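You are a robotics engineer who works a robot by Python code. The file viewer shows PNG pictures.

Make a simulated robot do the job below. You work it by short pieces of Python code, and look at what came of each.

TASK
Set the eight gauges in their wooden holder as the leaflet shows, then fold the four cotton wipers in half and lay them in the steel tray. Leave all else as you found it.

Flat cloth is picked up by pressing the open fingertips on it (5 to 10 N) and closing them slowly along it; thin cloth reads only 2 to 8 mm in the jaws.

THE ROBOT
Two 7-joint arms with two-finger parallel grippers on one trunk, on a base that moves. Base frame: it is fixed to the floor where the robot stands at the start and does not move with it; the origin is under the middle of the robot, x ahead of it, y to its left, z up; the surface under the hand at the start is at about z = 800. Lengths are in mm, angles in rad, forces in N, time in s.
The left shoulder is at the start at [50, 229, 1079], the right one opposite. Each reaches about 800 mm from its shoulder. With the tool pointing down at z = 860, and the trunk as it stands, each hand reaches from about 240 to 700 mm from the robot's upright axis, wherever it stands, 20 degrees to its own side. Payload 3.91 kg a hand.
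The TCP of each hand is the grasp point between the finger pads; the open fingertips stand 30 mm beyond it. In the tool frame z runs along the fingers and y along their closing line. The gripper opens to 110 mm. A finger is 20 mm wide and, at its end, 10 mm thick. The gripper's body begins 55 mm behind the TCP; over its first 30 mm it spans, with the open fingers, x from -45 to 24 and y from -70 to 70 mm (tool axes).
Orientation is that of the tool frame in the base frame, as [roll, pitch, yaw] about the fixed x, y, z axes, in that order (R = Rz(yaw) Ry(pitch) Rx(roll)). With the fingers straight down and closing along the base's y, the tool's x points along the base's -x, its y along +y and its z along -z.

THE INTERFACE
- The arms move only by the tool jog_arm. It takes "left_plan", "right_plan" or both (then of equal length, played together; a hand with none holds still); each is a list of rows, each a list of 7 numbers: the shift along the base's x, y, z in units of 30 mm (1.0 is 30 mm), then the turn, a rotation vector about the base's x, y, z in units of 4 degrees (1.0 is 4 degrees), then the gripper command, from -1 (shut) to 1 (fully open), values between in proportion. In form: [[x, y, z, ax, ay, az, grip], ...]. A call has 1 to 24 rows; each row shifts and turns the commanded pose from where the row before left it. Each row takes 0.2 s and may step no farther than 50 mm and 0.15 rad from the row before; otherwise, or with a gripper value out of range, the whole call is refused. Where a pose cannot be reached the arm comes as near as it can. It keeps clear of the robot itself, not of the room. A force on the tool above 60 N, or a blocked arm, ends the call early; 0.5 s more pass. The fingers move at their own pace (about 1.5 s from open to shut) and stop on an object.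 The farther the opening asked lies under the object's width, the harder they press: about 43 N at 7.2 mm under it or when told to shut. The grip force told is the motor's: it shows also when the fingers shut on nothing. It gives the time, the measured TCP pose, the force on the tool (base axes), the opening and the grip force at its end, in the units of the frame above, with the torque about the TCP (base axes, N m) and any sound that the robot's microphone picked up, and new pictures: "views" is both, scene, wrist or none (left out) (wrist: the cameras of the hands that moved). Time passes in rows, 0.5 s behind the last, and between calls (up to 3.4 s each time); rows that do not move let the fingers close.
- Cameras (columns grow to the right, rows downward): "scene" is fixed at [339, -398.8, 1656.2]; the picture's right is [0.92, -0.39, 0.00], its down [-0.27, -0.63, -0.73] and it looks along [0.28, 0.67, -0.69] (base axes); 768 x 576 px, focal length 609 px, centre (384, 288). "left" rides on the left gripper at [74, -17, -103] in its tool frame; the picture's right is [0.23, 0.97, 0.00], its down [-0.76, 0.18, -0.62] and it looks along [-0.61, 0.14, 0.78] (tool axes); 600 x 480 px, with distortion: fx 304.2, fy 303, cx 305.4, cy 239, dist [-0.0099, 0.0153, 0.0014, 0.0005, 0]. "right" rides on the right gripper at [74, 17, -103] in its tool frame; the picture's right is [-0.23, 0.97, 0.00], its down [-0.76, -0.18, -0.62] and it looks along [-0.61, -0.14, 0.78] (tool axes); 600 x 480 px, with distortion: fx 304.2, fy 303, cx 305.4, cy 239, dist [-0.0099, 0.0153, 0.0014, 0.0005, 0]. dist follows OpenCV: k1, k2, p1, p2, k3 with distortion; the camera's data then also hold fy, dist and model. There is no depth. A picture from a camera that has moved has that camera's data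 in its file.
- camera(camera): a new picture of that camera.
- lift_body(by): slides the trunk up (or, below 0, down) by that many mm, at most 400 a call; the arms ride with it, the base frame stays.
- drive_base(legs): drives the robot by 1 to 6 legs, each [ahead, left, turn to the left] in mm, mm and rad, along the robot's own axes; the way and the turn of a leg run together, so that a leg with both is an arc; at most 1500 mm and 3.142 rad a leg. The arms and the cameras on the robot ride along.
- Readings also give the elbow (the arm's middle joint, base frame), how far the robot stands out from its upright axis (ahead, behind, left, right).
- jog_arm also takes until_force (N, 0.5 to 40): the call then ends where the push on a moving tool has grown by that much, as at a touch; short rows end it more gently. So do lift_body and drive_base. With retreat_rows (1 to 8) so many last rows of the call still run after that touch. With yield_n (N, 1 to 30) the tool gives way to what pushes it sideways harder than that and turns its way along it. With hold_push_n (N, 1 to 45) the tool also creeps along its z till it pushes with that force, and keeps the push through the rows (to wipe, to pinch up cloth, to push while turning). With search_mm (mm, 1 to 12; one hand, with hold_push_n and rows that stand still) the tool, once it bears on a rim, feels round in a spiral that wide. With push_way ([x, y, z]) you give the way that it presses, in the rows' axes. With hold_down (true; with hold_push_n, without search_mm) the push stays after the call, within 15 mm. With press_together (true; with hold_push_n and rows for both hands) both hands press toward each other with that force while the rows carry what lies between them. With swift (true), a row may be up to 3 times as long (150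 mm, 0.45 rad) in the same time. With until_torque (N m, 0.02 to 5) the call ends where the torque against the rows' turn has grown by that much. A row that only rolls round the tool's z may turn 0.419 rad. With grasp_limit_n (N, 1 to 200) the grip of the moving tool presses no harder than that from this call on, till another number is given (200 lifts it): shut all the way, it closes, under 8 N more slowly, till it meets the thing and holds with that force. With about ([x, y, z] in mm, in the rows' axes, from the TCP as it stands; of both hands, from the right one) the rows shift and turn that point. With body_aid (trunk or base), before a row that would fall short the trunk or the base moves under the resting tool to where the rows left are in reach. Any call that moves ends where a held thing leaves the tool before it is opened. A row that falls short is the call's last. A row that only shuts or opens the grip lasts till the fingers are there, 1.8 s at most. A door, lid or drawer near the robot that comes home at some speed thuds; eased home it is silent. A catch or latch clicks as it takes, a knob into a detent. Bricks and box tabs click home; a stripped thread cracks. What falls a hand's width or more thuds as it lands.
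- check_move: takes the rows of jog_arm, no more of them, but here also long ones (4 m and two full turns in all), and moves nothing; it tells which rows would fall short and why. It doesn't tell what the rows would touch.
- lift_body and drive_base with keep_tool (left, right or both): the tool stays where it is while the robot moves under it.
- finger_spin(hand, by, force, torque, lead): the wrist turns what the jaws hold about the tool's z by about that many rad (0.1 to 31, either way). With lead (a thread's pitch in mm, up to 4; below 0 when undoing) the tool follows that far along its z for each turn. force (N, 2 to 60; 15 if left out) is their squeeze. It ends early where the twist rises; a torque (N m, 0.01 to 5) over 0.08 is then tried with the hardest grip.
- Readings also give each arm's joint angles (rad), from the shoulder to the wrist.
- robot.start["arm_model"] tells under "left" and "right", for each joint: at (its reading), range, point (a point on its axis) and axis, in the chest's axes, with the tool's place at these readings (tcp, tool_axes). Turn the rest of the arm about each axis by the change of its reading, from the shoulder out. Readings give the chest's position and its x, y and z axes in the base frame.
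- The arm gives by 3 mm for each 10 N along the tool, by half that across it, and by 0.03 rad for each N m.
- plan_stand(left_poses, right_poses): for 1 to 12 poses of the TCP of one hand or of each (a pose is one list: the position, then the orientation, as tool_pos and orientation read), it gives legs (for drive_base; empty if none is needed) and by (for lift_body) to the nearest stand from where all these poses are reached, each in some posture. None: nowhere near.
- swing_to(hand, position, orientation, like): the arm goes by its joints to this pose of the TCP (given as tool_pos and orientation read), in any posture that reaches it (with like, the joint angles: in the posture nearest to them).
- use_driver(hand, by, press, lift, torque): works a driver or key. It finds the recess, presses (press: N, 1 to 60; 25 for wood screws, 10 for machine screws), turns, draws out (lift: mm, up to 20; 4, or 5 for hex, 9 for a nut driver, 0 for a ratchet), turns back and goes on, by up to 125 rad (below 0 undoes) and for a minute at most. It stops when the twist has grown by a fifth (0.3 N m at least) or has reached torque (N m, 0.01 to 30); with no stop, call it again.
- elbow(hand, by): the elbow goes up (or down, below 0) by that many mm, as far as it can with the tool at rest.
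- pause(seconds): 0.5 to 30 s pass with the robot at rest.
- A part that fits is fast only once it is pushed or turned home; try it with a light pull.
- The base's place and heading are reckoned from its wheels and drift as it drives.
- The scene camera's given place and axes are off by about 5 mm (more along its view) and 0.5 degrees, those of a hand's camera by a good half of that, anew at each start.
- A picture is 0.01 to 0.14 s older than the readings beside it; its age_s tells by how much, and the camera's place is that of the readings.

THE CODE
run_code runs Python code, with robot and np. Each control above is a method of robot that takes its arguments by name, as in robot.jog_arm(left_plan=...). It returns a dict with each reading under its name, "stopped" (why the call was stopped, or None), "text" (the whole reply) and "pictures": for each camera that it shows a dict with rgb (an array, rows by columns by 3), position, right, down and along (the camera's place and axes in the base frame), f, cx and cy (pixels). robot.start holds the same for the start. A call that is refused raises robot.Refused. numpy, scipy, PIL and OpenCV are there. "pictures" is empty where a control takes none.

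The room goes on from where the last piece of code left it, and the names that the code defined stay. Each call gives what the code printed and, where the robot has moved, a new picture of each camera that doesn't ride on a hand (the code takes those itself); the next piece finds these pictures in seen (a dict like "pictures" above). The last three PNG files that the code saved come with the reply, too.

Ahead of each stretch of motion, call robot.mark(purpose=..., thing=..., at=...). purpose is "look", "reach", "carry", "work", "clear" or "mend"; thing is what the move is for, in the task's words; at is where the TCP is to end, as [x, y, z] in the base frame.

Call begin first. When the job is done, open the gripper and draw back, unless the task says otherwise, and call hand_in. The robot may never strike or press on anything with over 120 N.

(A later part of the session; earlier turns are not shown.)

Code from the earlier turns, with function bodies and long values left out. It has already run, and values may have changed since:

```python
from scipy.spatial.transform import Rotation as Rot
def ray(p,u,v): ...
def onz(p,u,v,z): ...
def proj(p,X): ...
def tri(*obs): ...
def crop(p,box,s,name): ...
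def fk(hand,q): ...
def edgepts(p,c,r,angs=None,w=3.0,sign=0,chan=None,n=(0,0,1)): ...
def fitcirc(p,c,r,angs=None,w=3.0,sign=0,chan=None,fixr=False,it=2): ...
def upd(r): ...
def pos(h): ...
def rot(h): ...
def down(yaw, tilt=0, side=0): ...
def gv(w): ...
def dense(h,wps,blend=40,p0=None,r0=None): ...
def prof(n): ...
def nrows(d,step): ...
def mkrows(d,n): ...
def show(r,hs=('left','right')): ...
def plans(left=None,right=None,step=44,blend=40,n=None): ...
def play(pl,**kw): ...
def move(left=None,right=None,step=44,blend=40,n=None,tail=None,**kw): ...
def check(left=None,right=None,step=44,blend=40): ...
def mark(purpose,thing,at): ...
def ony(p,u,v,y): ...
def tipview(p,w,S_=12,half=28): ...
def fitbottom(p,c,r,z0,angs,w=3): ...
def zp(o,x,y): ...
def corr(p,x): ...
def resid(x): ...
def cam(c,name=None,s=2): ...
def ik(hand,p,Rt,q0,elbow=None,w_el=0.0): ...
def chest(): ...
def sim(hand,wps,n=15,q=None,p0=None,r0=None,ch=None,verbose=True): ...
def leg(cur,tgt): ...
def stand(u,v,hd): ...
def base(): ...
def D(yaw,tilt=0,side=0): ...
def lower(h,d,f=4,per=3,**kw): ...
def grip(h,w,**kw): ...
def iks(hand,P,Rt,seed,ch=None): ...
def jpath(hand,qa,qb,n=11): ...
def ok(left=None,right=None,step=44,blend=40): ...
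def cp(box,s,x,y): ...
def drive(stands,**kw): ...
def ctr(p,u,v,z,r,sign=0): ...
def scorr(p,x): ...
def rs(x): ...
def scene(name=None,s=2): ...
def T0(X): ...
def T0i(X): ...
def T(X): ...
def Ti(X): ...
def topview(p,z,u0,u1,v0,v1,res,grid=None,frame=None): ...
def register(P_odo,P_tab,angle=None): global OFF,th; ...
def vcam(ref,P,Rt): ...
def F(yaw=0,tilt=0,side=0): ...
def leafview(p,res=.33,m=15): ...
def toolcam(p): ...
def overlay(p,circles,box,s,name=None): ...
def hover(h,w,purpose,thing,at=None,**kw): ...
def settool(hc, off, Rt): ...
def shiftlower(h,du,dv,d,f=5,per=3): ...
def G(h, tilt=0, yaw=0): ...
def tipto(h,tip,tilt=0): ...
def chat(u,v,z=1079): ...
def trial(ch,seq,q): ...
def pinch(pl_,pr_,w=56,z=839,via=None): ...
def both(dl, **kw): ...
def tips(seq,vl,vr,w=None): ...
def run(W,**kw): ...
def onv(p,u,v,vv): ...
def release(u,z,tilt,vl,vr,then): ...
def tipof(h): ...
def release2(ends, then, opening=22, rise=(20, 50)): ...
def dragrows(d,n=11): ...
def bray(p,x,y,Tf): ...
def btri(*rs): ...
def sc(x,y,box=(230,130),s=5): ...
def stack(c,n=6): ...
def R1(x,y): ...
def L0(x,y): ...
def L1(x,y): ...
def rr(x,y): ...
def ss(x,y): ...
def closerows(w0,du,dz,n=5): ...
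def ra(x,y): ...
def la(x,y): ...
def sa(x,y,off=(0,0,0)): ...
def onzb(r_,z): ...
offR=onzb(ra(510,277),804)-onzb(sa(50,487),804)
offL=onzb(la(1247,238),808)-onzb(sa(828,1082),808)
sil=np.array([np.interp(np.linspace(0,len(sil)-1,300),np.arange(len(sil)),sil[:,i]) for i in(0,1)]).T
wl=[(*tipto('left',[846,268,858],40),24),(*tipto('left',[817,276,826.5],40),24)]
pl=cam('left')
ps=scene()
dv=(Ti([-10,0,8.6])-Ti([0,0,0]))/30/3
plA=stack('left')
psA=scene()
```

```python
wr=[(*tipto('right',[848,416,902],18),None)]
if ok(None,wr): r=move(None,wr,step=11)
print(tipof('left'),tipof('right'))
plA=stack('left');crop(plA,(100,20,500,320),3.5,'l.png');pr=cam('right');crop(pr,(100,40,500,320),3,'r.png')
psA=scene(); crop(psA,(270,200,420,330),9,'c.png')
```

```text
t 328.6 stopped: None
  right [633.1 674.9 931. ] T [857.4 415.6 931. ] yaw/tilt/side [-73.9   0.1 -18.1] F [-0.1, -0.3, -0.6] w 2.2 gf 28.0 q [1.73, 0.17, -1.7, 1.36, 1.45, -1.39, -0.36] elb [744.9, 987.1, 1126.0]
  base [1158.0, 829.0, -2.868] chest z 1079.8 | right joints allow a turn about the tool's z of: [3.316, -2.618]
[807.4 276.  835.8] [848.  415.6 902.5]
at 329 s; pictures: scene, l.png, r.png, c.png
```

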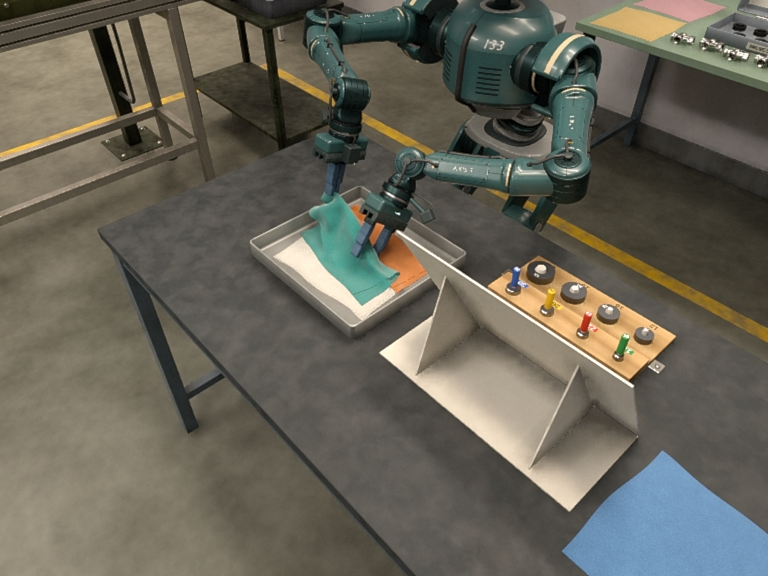

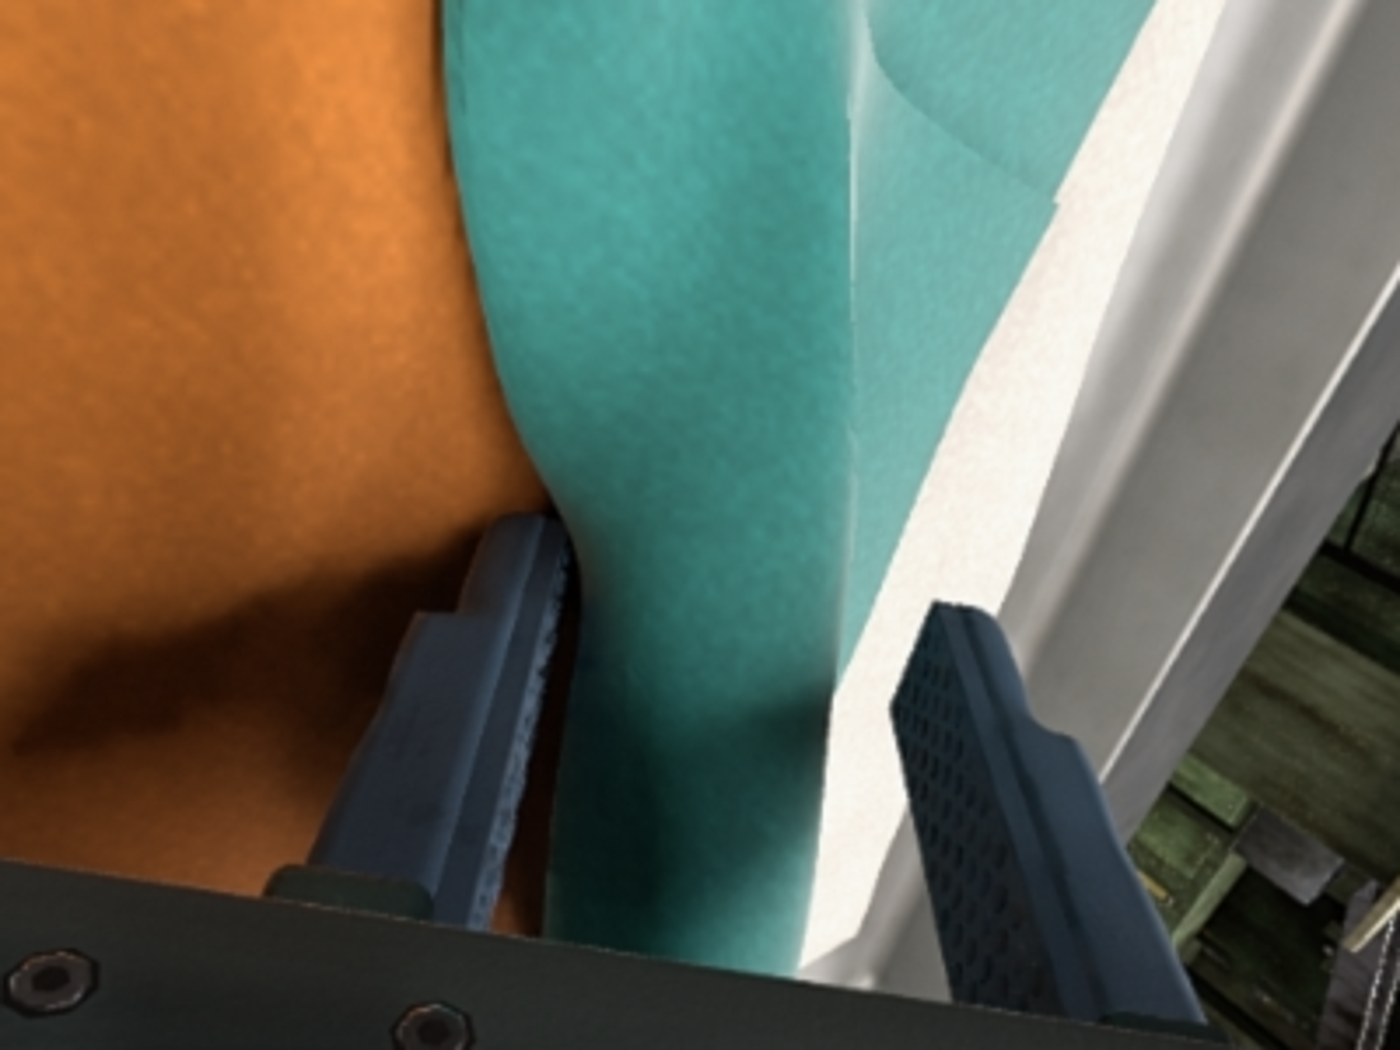

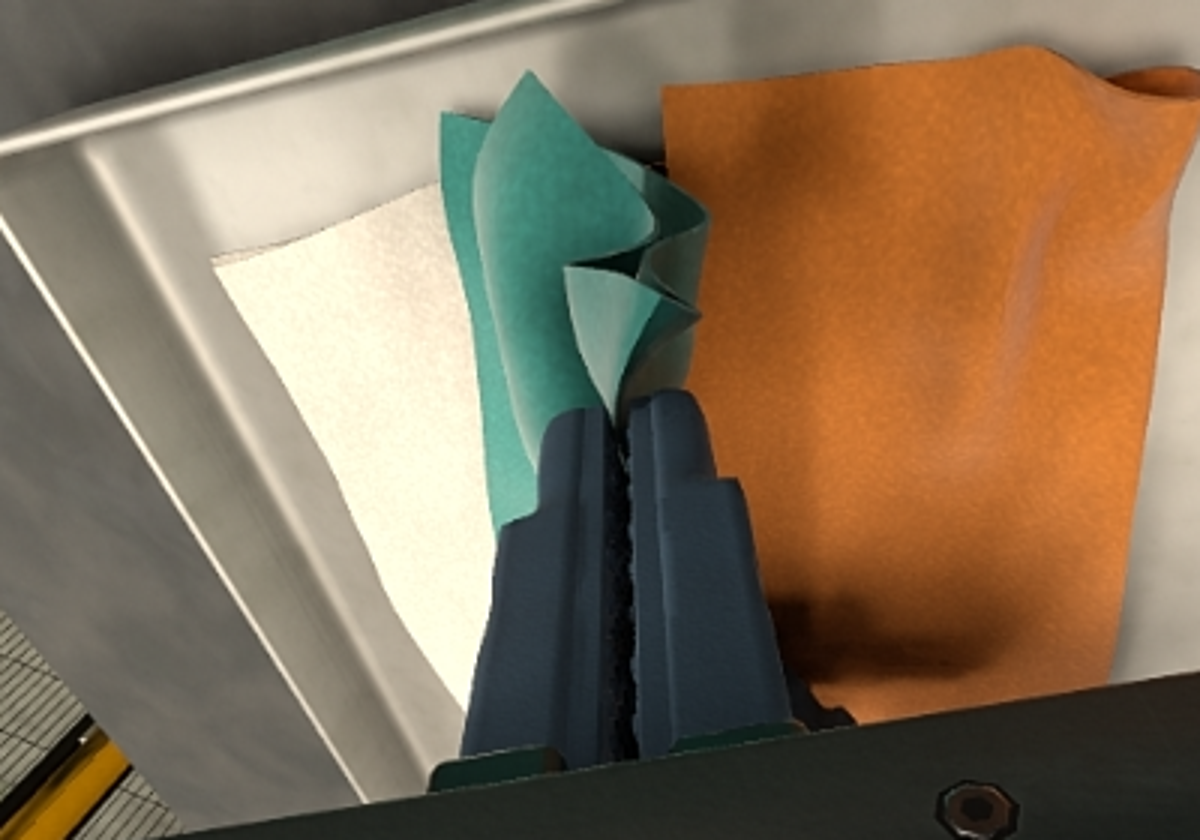

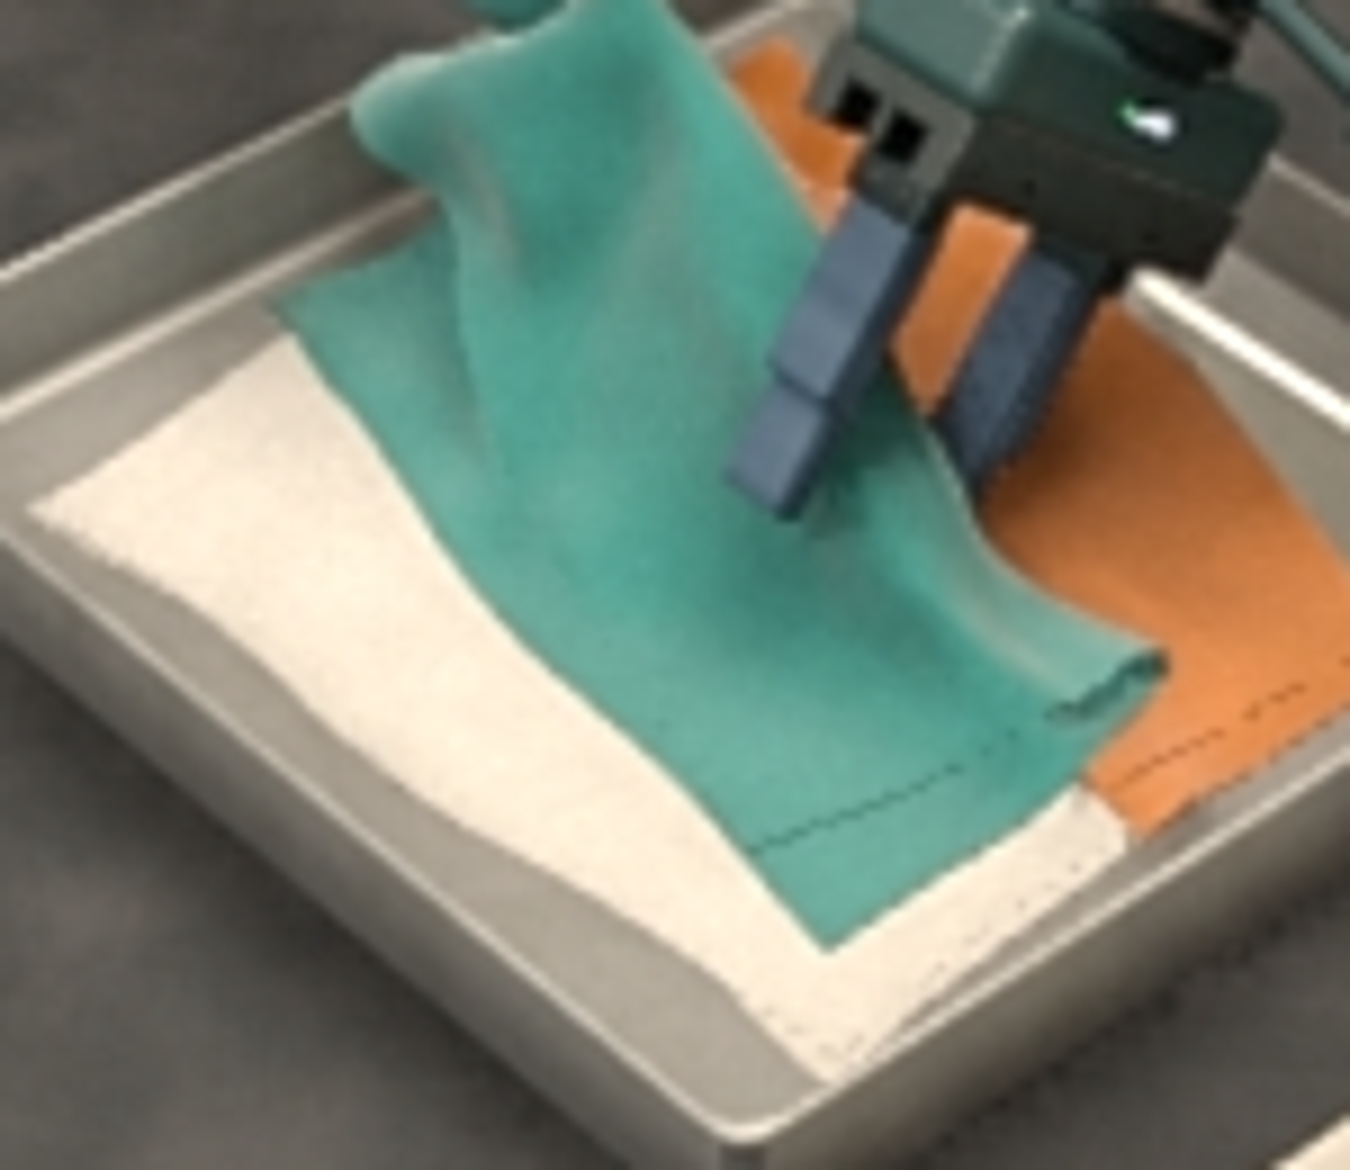

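```python
wl=[(*tipto('left',[815,232,830],40),38)]
if ok(wl,None): r=move(wl,None,step=8)
print(tipof('left'),tipof('right'))
plA=stack('left');crop(plA,(100,20,500,320),3.5,'l.png')
psA=scene(); crop(psA,(270,200,420,330),9,'c.png')
```

```text
t 330.8 stopped: None
  left [661.7 492.1 852.6] T [834.4 232.  852.6] yaw/tilt/side [106.1  -0.1  39.9] F [0.4, 0.1, 0.3] w 37.0 gf 0.1 q [1.36, 0.79, -1.55, 1.81, 0.74, -1.16, -0.37] elb [1008.9, 335.9, 1030.0]
  base [1158.0, 829.0, -2.868] chest z 1079.3 | left joints allow a turn about the tool's z of: [3.142, -4.712]
[815.1 232.  829.6] [847.7 415.6 902.2]
at 331 s; pictures: scene, l.png, c.png
```

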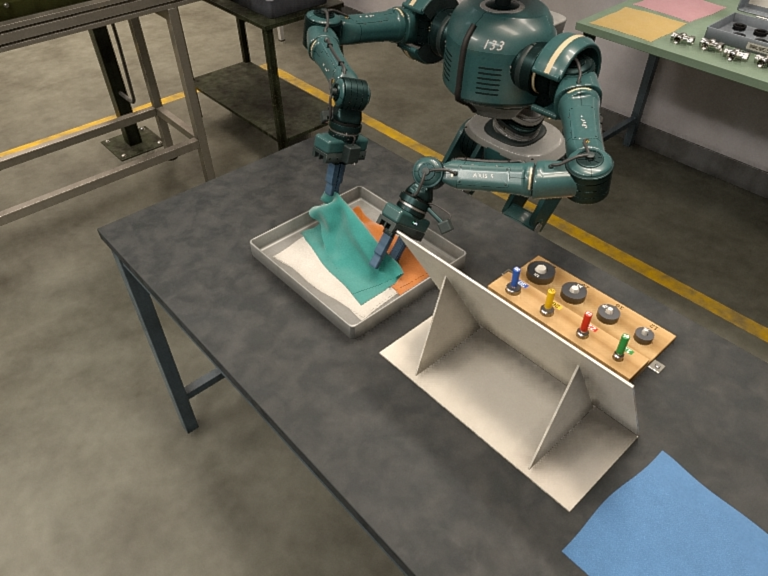

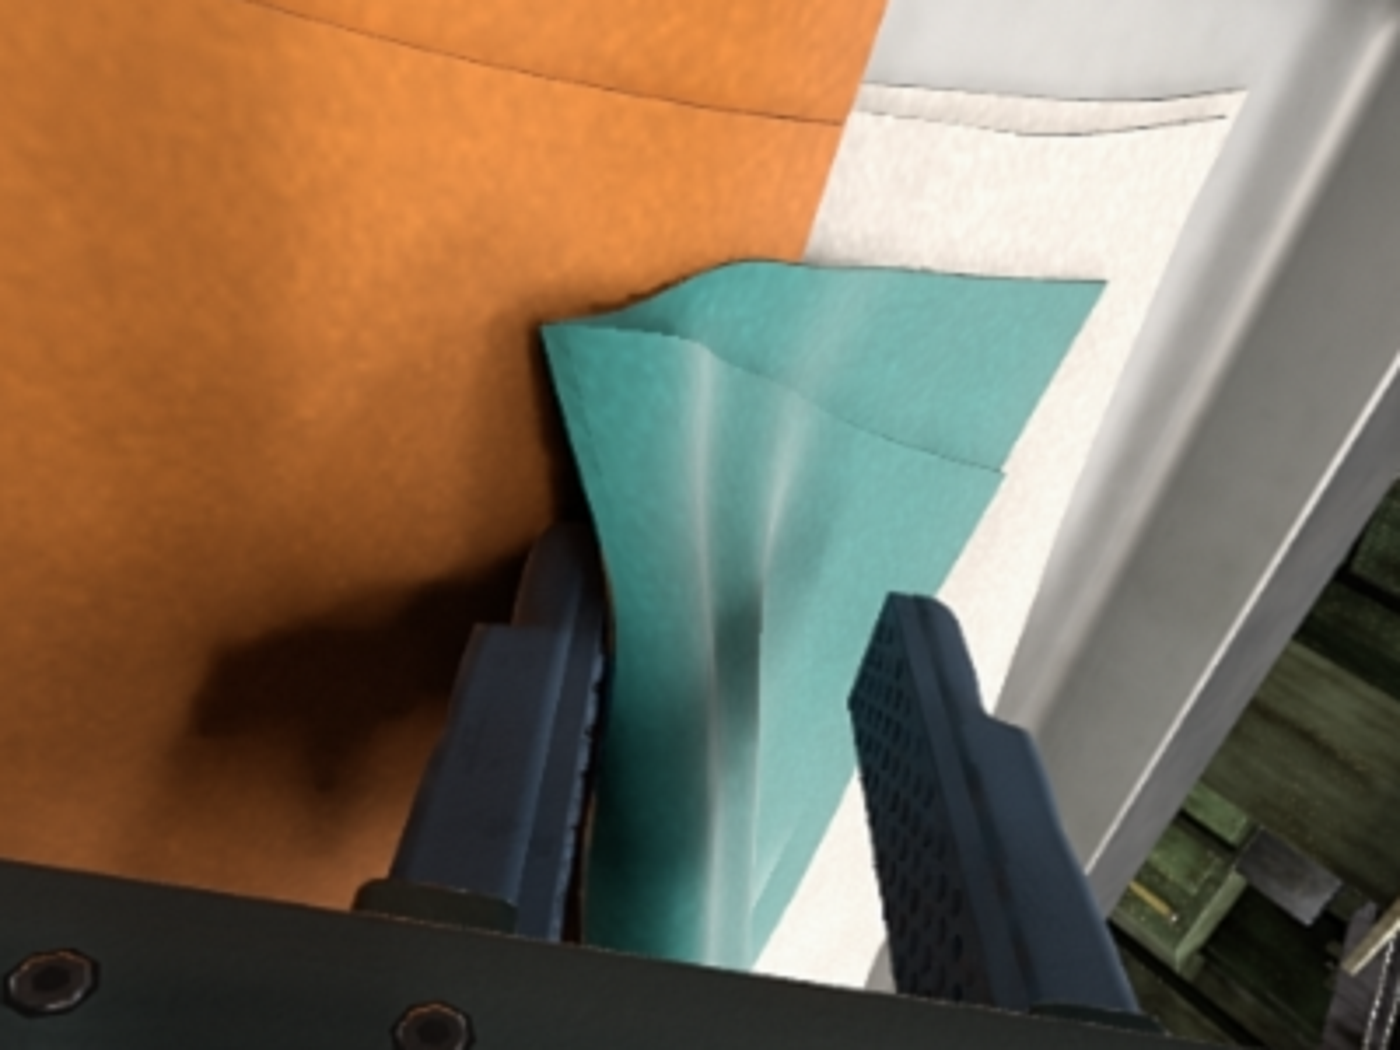

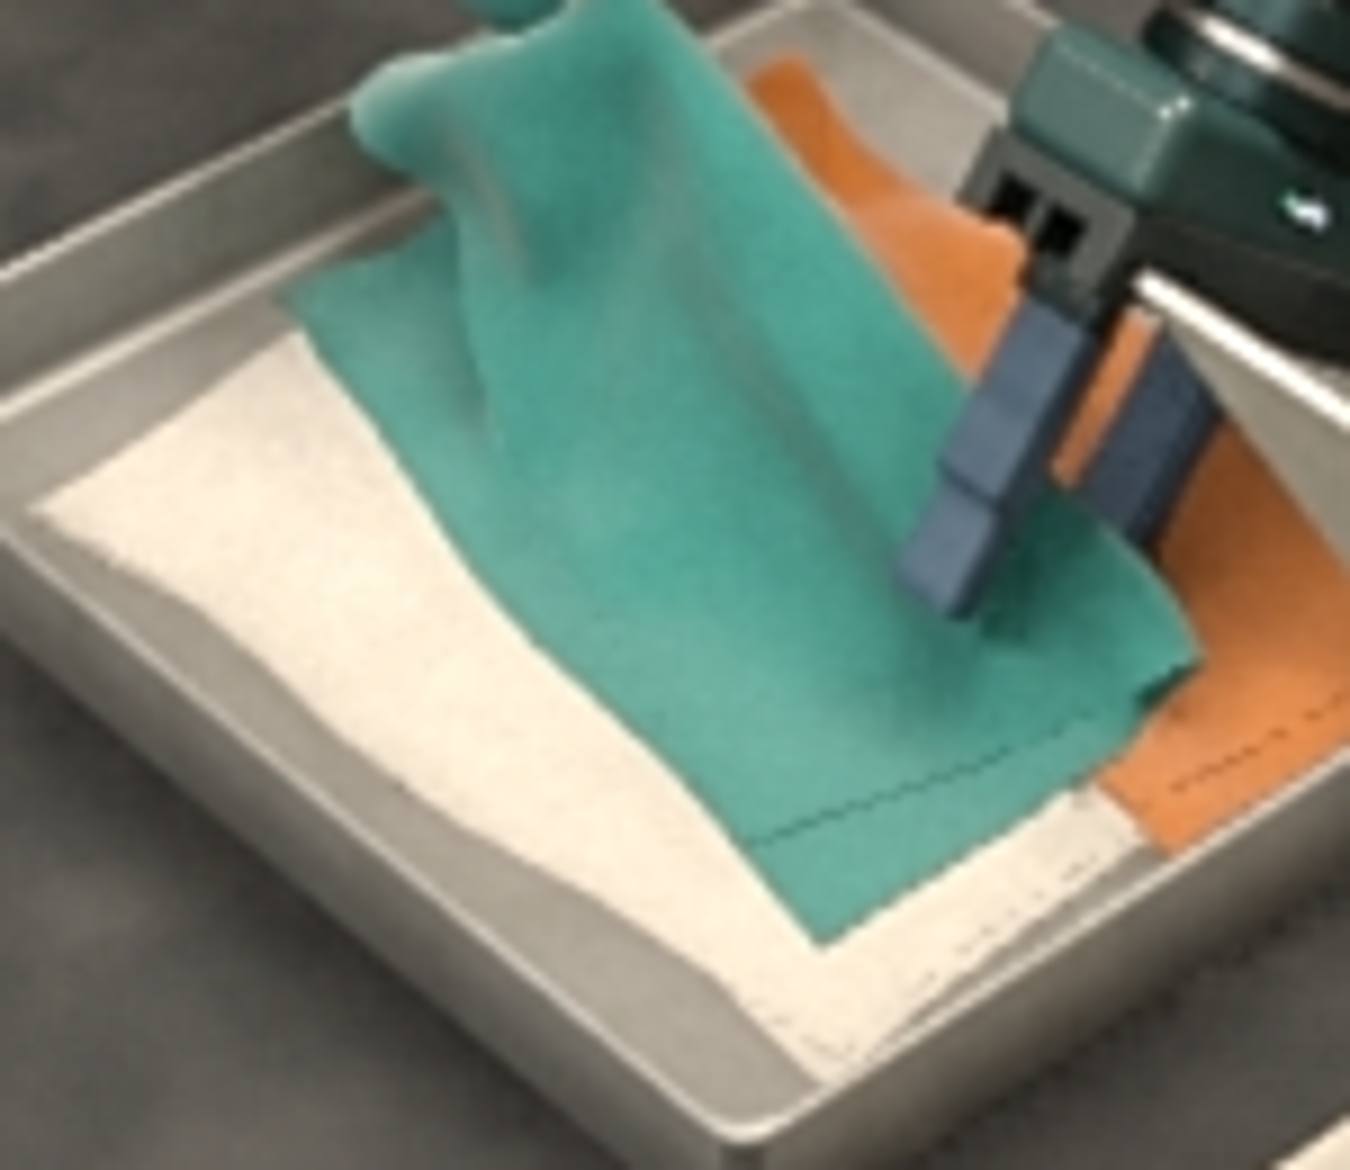

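```python
r=play({'left_plan':closerows(37,6,-4.5,6)})
print(tipof('left'))
plA=cam('left');crop(plA,(100,20,500,320),3,'l.png')
psA=scene(); crop(psA,(270,200,420,330),8,'c.png')
```

```text
t 332.9 stopped: None
  left [667.4 493.9 848.2] T [840.3 232.2 848.2] yaw/tilt/side [106.1  -0.2  39.9] F [0.1, 0.1, 0.1] w 2.4 gf 26.3 q [1.35, 0.8, -1.56, 1.84, 0.73, -1.17, -0.35] elb [1011.9, 333.8, 1027.9]
  base [1158.0, 829.0, -2.868] chest z 1079.3 | left joints allow a turn about the tool's z of: [3.142, -4.538]
[821.1 232.1 825.2]
at 333 s; pictures: scene, l.png, c.png
```

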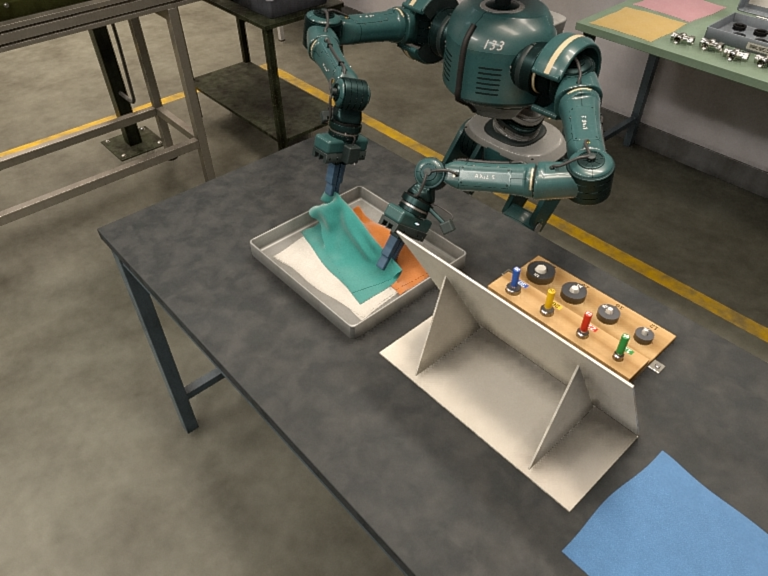

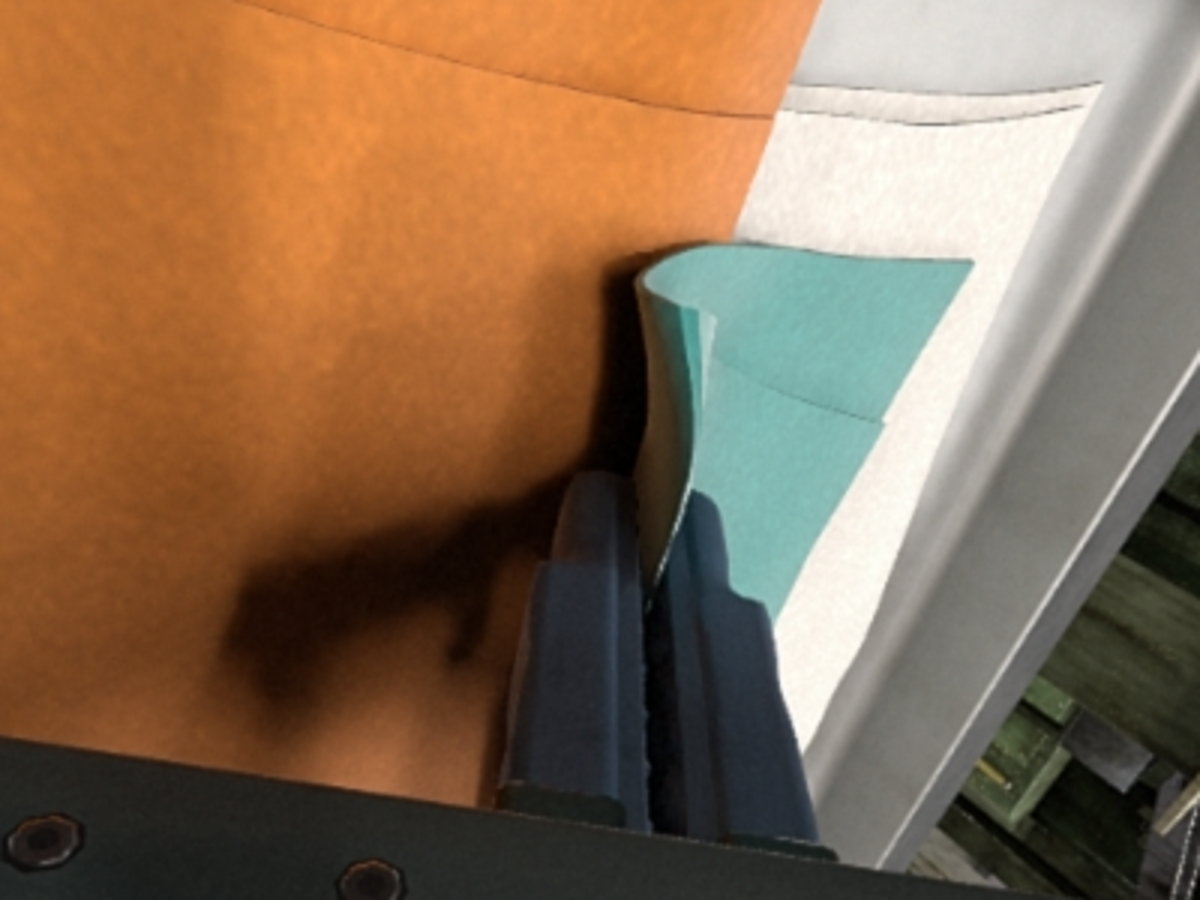

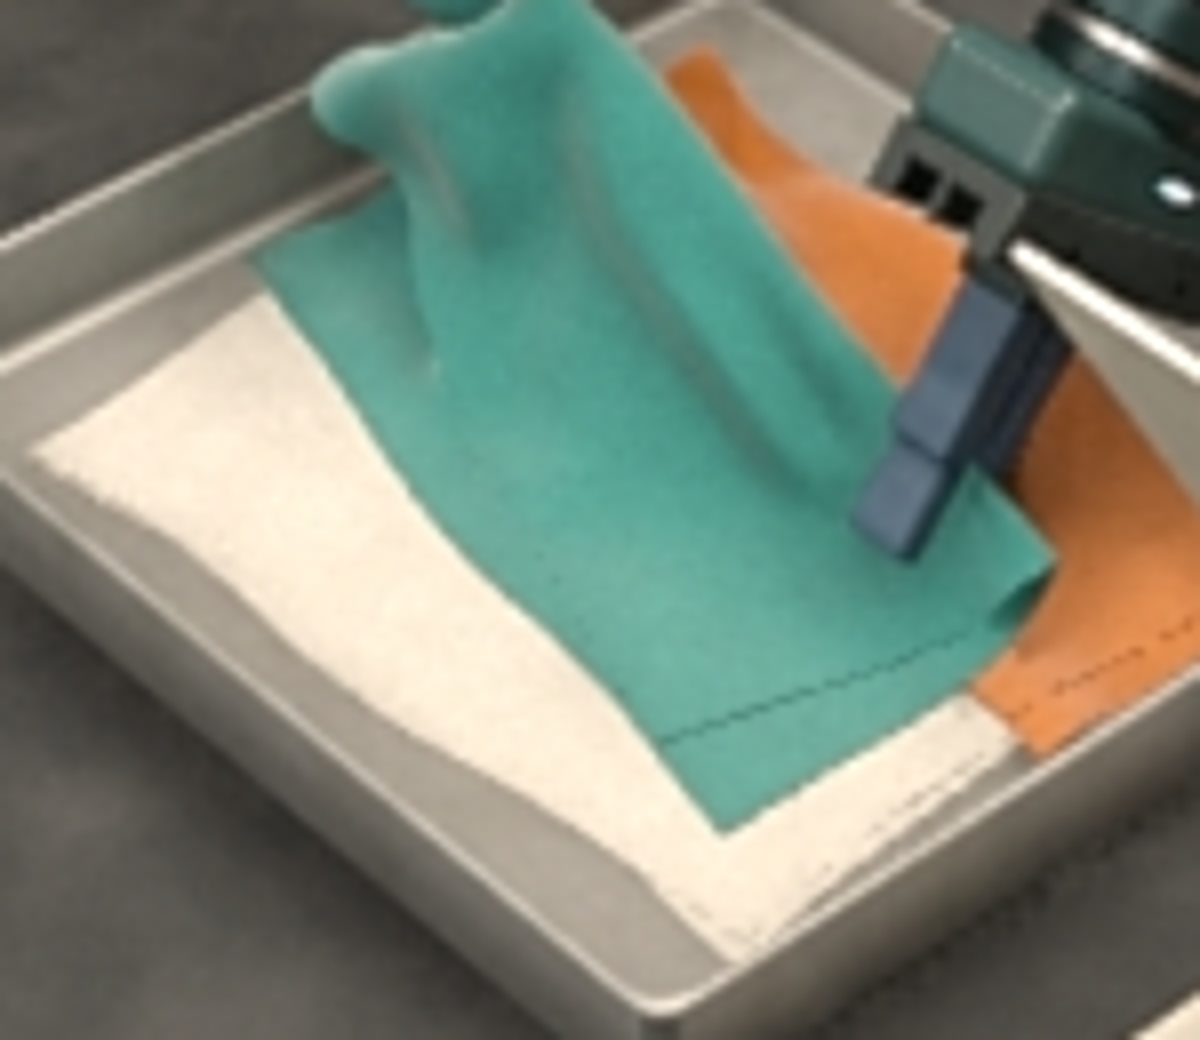

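```python
VL,VR=204,406
wl=[(*tipto('left',[805,215,885],30),None),(*tipto('left',[770,VL,945],24),None),(*tipto('left',[740,VL,958],26),None)]
wr=[(*tipto('right',[820,411,925],19),None),(*tipto('right',[775,VR,955],22),None),(*tipto('right',[740,VR,962],26),None)]
mark('mend','teal wiper (lift till it hangs)',wl[-1][0])
P=plans(wl,wr,step=16,blend=30)
# spacing check along the way
pL=T(pos('left'));pR=T(pos('right'));dd=[]
for a_,b_ in zip(P['left_plan'],P['right_plan']):
    pL=pL+T(np.array(a_[:3])*30)-T(np.zeros(3));pR=pR+T(np.array(b_[:3])*30)-T(np.zeros(3));dd.append(np.linalg.norm(pL-pR))
print(np.round(dd), np.linalg.norm(pos('left')-pos('right')))
if max(dd)<207 and ok(wl,wr): r=play(P)
print(tipof('left'),tipof('right'))
pl=cam('left','l.png'); pr=cam('right','r.png'); ps=scene(); crop(ps,(230,130,470,340),5,'c.png')
```

```text
[201. 201. 200. 200. 200. 200. 201. 201. 201. 202. 202. 202. 202.] 201.77147964962737
t 336.0 stopped: None
  left [591.7 443.  985.8] T [753.5 204.2 985.8] yaw/tilt/side [106.2  -0.   26.1] F [-0.2, 1.4, -0.2] w 2.4 gf 26.0 q [1.65, 0.58, -1.44, 1.22, 1.29, -1.4, -0.91] elb [953.0, 376.0, 1099.9]
  right [536.  636.2 989.6] T [753.4 405.3 989.6] yaw/tilt/side [-74.1   0.1 -26.2] F [0.7, -1.7, -0.3] w 2.2 gf 28.3 q [1.77, -0.06, -1.66, 0.78, 1.44, -1.33, -0.71] elb [766.9, 918.2, 1134.8]
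  base [1158.0, 829.0, -2.868] chest z 1076.6 | left joints allow a turn about the tool's z of: [2.094, -4.014] / right joints allow a turn about the tool's z of: [3.665, -2.269]
[740.3 204.1 958.9] [740.1 405.2 962.7]
at 337 s; pictures: scene, l.png, r.png, c.png
```

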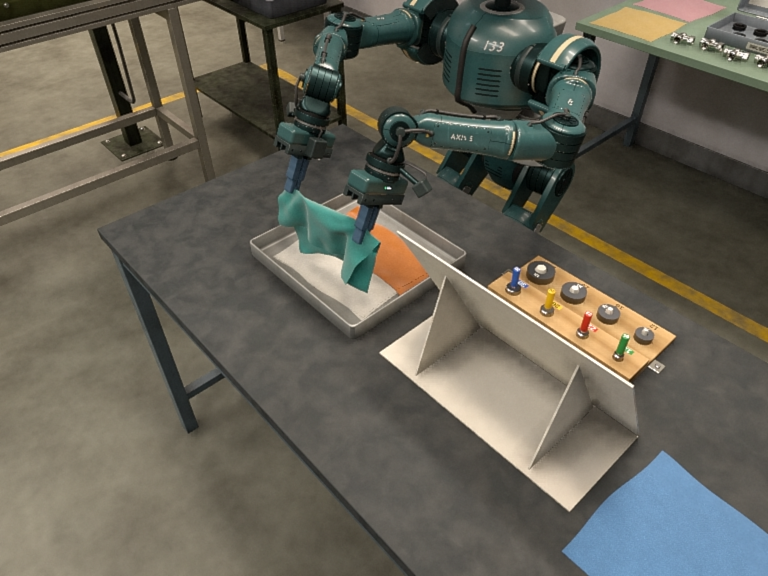

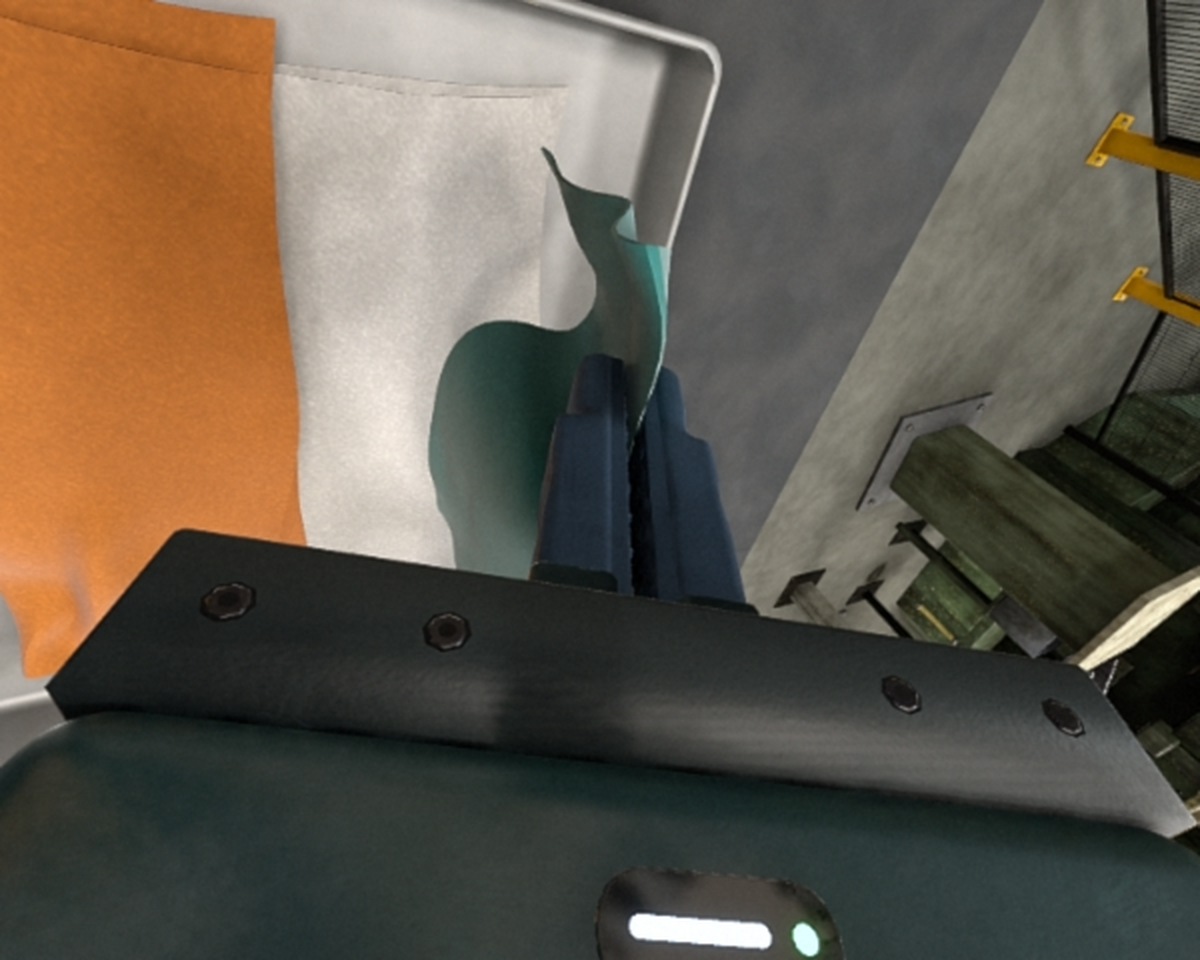

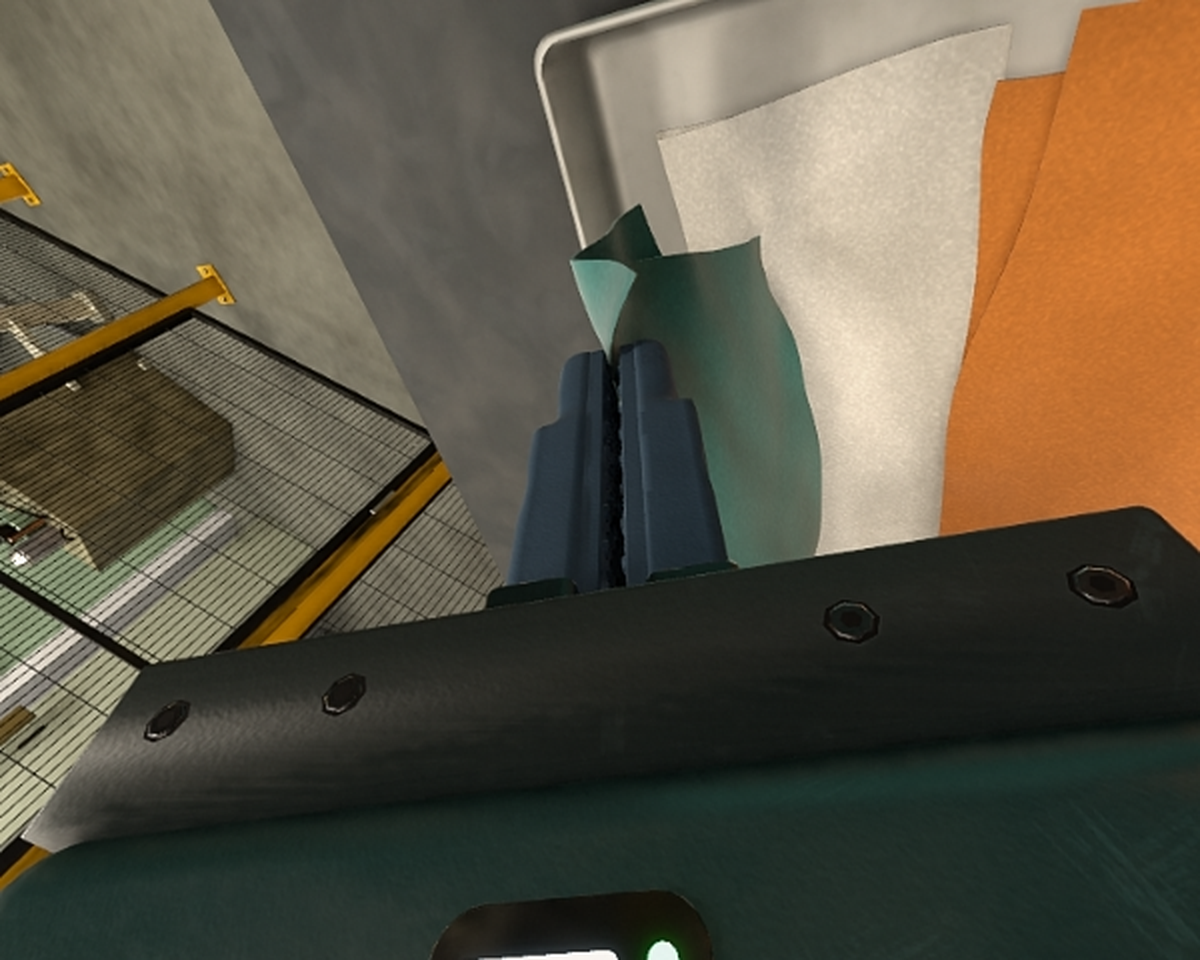

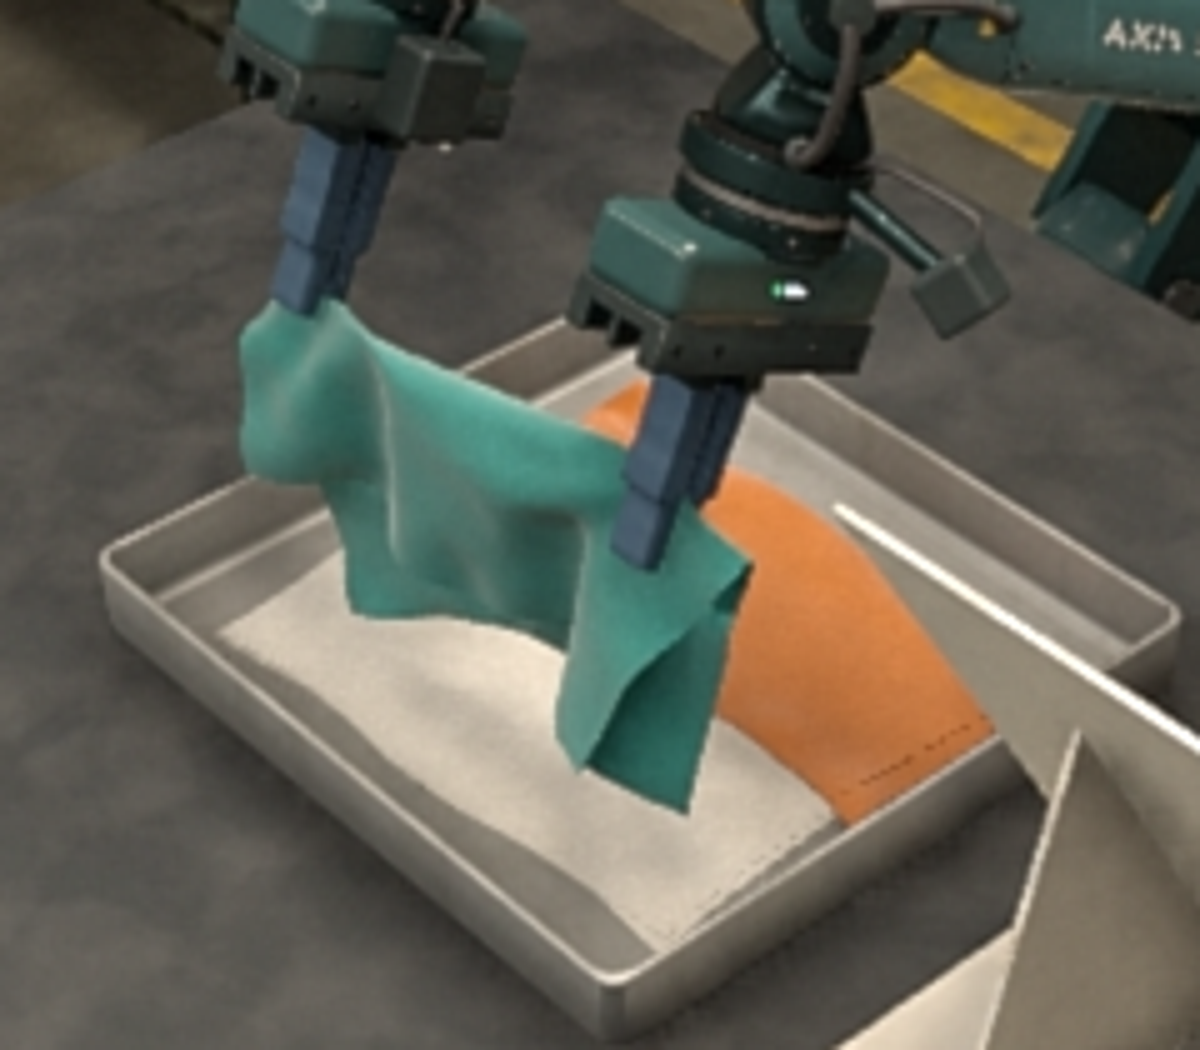

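```python
def GL(h,tilt,lean):
    R=G(h,tilt)
    for sg in(1,-1):
        R2=R*Rot.from_rotvec([0,sg*np.radians(lean),0])
        dvv=(T(R2.apply([0,0,1]))-T(np.zeros(3)))[1]
        if lean==0 or dvv*np.sign(lean)*(1 if h=='right' else -1)>0: return R2
def tipl(h,tip,tilt,lean,w=None):
    R=GL(h,tilt,lean);return (Ti(tip)-R.apply([0,0,30]),R,w)
for (tl,ll,tr,lr) in [(26,22,26,0),(30,22,24,10),(34,22,22,15),(36,20,20,20)]:
    print((tl,ll,tr,lr),ok([tipl('left',[740,201,959],tl,ll)],[tipl('right',[740,406,962],tr,lr)]))
# measure hanging corners
def s5(x,y,off): 
    o,d=bray(ps,230+x/5-.5,130+y/5-.5,T0);return o+np.array(off,float),d
def w2(p,x,y): return bray(p,x/2-.5,y/2-.5,T)
print('L near',btri(w2(pl,543,148),s5(689,815,offL)),'L apex',btri(w2(pl,665,247),s5(751,568,offL)))
print('R far',btri(w2(pr,641,204),s5(247,468,offR)),'R near',btri(w2(pr,760,236),s5(352,610,offR)),'R kink',btri(w2(pr,570,262),s5(240,345,offR)))
print('L far',[onzb(s5(581,773,offL),z).round(0) for z in (850,860,870)])
```

```text
(26, 22, 26, 0) True
(30, 22, 24, 10) True
(34, 22, 22, 15) True
CHECK: right hand would fall short: row 3, 4 (row 3: joint 2 at its end (1 is at the shoulder); short by 3.0 mm and 0.105 rad; no clear posture reaches the last pose from here; it does with the base 100.0 mm ahead and 0.0 to the left; it does with the tool turned by [-0.07, 0.489, 0.175] rad about the base axes; with body_aid the robot looks for a place from which the rows are in reach)
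(36, 20, 20, 20) False
L near (array([728.4, 172.8, 853.8]), [1.5, 1.5]) L apex (array([750.4, 161.6, 970.3]), [2.2, 2.2])
R far (array([713.8, 424.1, 883.9]), [0.7, 0.7]) R near (array([732.4, 387.1, 819.2]), [0.1, 0.1]) R kink (array([720.5, 428. , 940.9]), [0.1, 0.1])
L far [array([716., 221., 850.]), array([709., 212., 860.]), array([703., 203., 870.])]
at 337 s; pictures: scene
```

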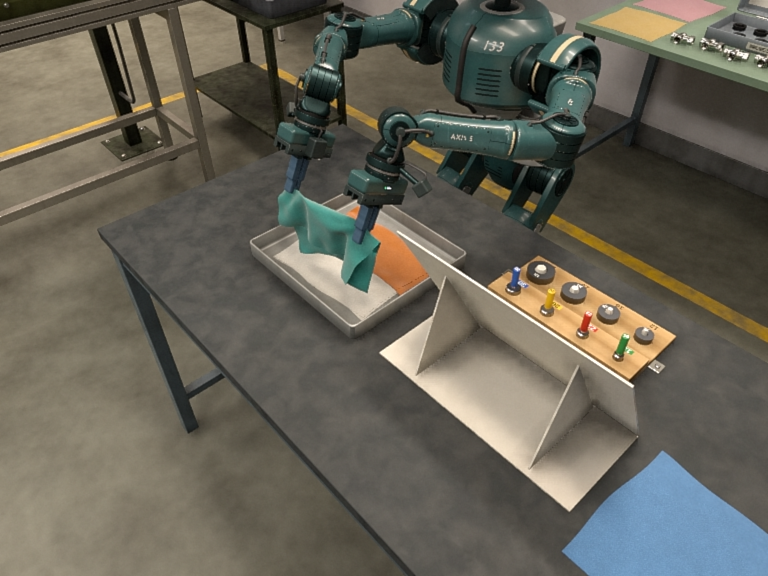

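```python
wl=[tipl('left',[790,204,1000],20,6),tipl('left',[1005,204,1000],2,12),tipl('left',[1008,206,915],0,12)]
wr=[tipl('right',[790,404,1004],20,0),tipl('right',[1005,403,1004],2,0),tipl('right',[1008,402,956],0,0)]
wl2=[tipl('left',[972,206,903],0,12),tipl('left',[952,206,880],0,12),tipl('left',[942,206,852],0,12)]
wr2=[tipl('right',[972,402,944],0,0),tipl('right',[940,402,912],0,0),tipl('right',[912,402,862],0,0)]
print(ok(wl+wl2,wr+wr2))
def spacing(P):
    R_={h:rot(h) for h in('left','right')};p_={h:pos(h).copy() for h in R_};dd=[]
    for i in range(len(P['left_plan'])):
        t_={}
        for h in R_:
            row=np.array(P[h+'_plan'][i]);p_[h]=p_[h]+row[:3]*30;R_[h]=Rot.from_rotvec(np.radians(row[3:6]*4))*R_[h];t_[h]=p_[h]+R_[h].apply([0,0,22])
        dd.append(np.linalg.norm(t_['left']-t_['right']))
    return np.round(dd)
print(np.linalg.norm(pos('left')+rot('left').apply([0,0,22])-pos('right')-rot('right').apply([0,0,22])))
P=plans(wl,wr,step=30,blend=40);print(spacing(P))
```

```text
True
201.12004350770775
[201. 200. 200. 199. 199. 199. 199. 199. 199. 199. 199. 199. 199. 199.]
at 337 s; pictures: scene
```

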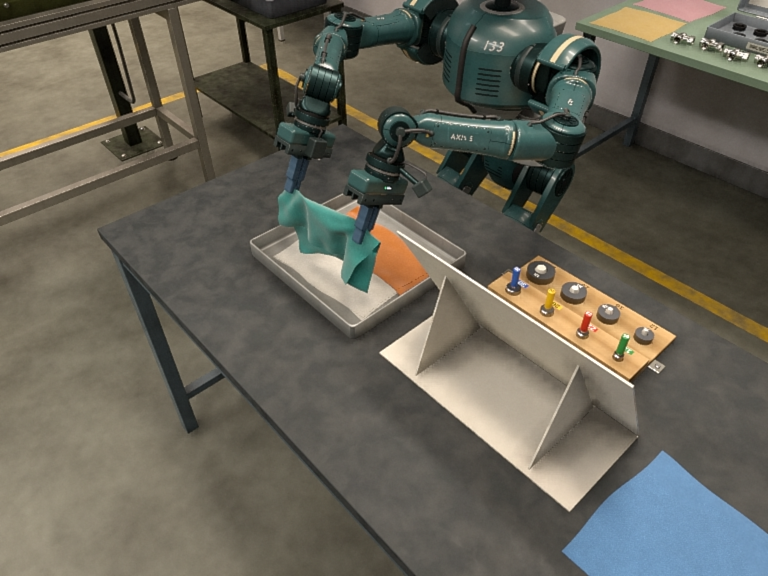

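```python
wl=[tipl('left',[790,204,1000],20,6),tipl('left',[1015,204,1000],2,12),tipl('left',[1015,206,918],0,12)]
wr=[tipl('right',[790,404,1004],20,0),tipl('right',[1015,403,1004],2,0),tipl('right',[1015,402,959],0,0)]
mark('mend','teal wiper (lay its hem over the tray rim)',wl2[-1][0])
if ok(wl,wr): r=move(wl,wr,step=28,blend=40)
print(tipof('left'),tipof('right'))
pl=cam('left','l.png'); pr=cam('right','r.png'); ps=scene(); crop(ps,(320,100,520,300),6,'c.png')
```

```text
t 340.3 stopped: None
  left [840.8 522.8 946.2] T [1015.   212.1  946.2] yaw/tilt/side [106.  -11.7   0.1] F [0.0, -0.4, 0.0] w 2.4 gf 26.2 q [1.87, 0.83, -1.74, 2.06, 1.7, -1.72, -0.36] elb [1023.9, 330.0, 1142.1]
  right [787.7 705.9 987.9] T [1014.5  402.7  987.9] yaw/tilt/side [-74.   -0.2  -0.2] F [-0.3, -0.1, -0.1] w 2.2 gf 27.8 q [1.82, 0.22, -1.54, 1.7, 1.82, -1.63, -0.08] elb [748.9, 1002.9, 1155.9]
  base [1158.0, 829.0, -2.868] chest z 1079.7 | left joints allow a turn about the tool's z of: [2.618, -3.316] / right joints allow a turn about the tool's z of: [3.665, -2.793]
[1014.9  206.   916.8] [1014.4  402.8  957.9]
at 341 s; pictures: scene, l.png, r.png, c.png
```

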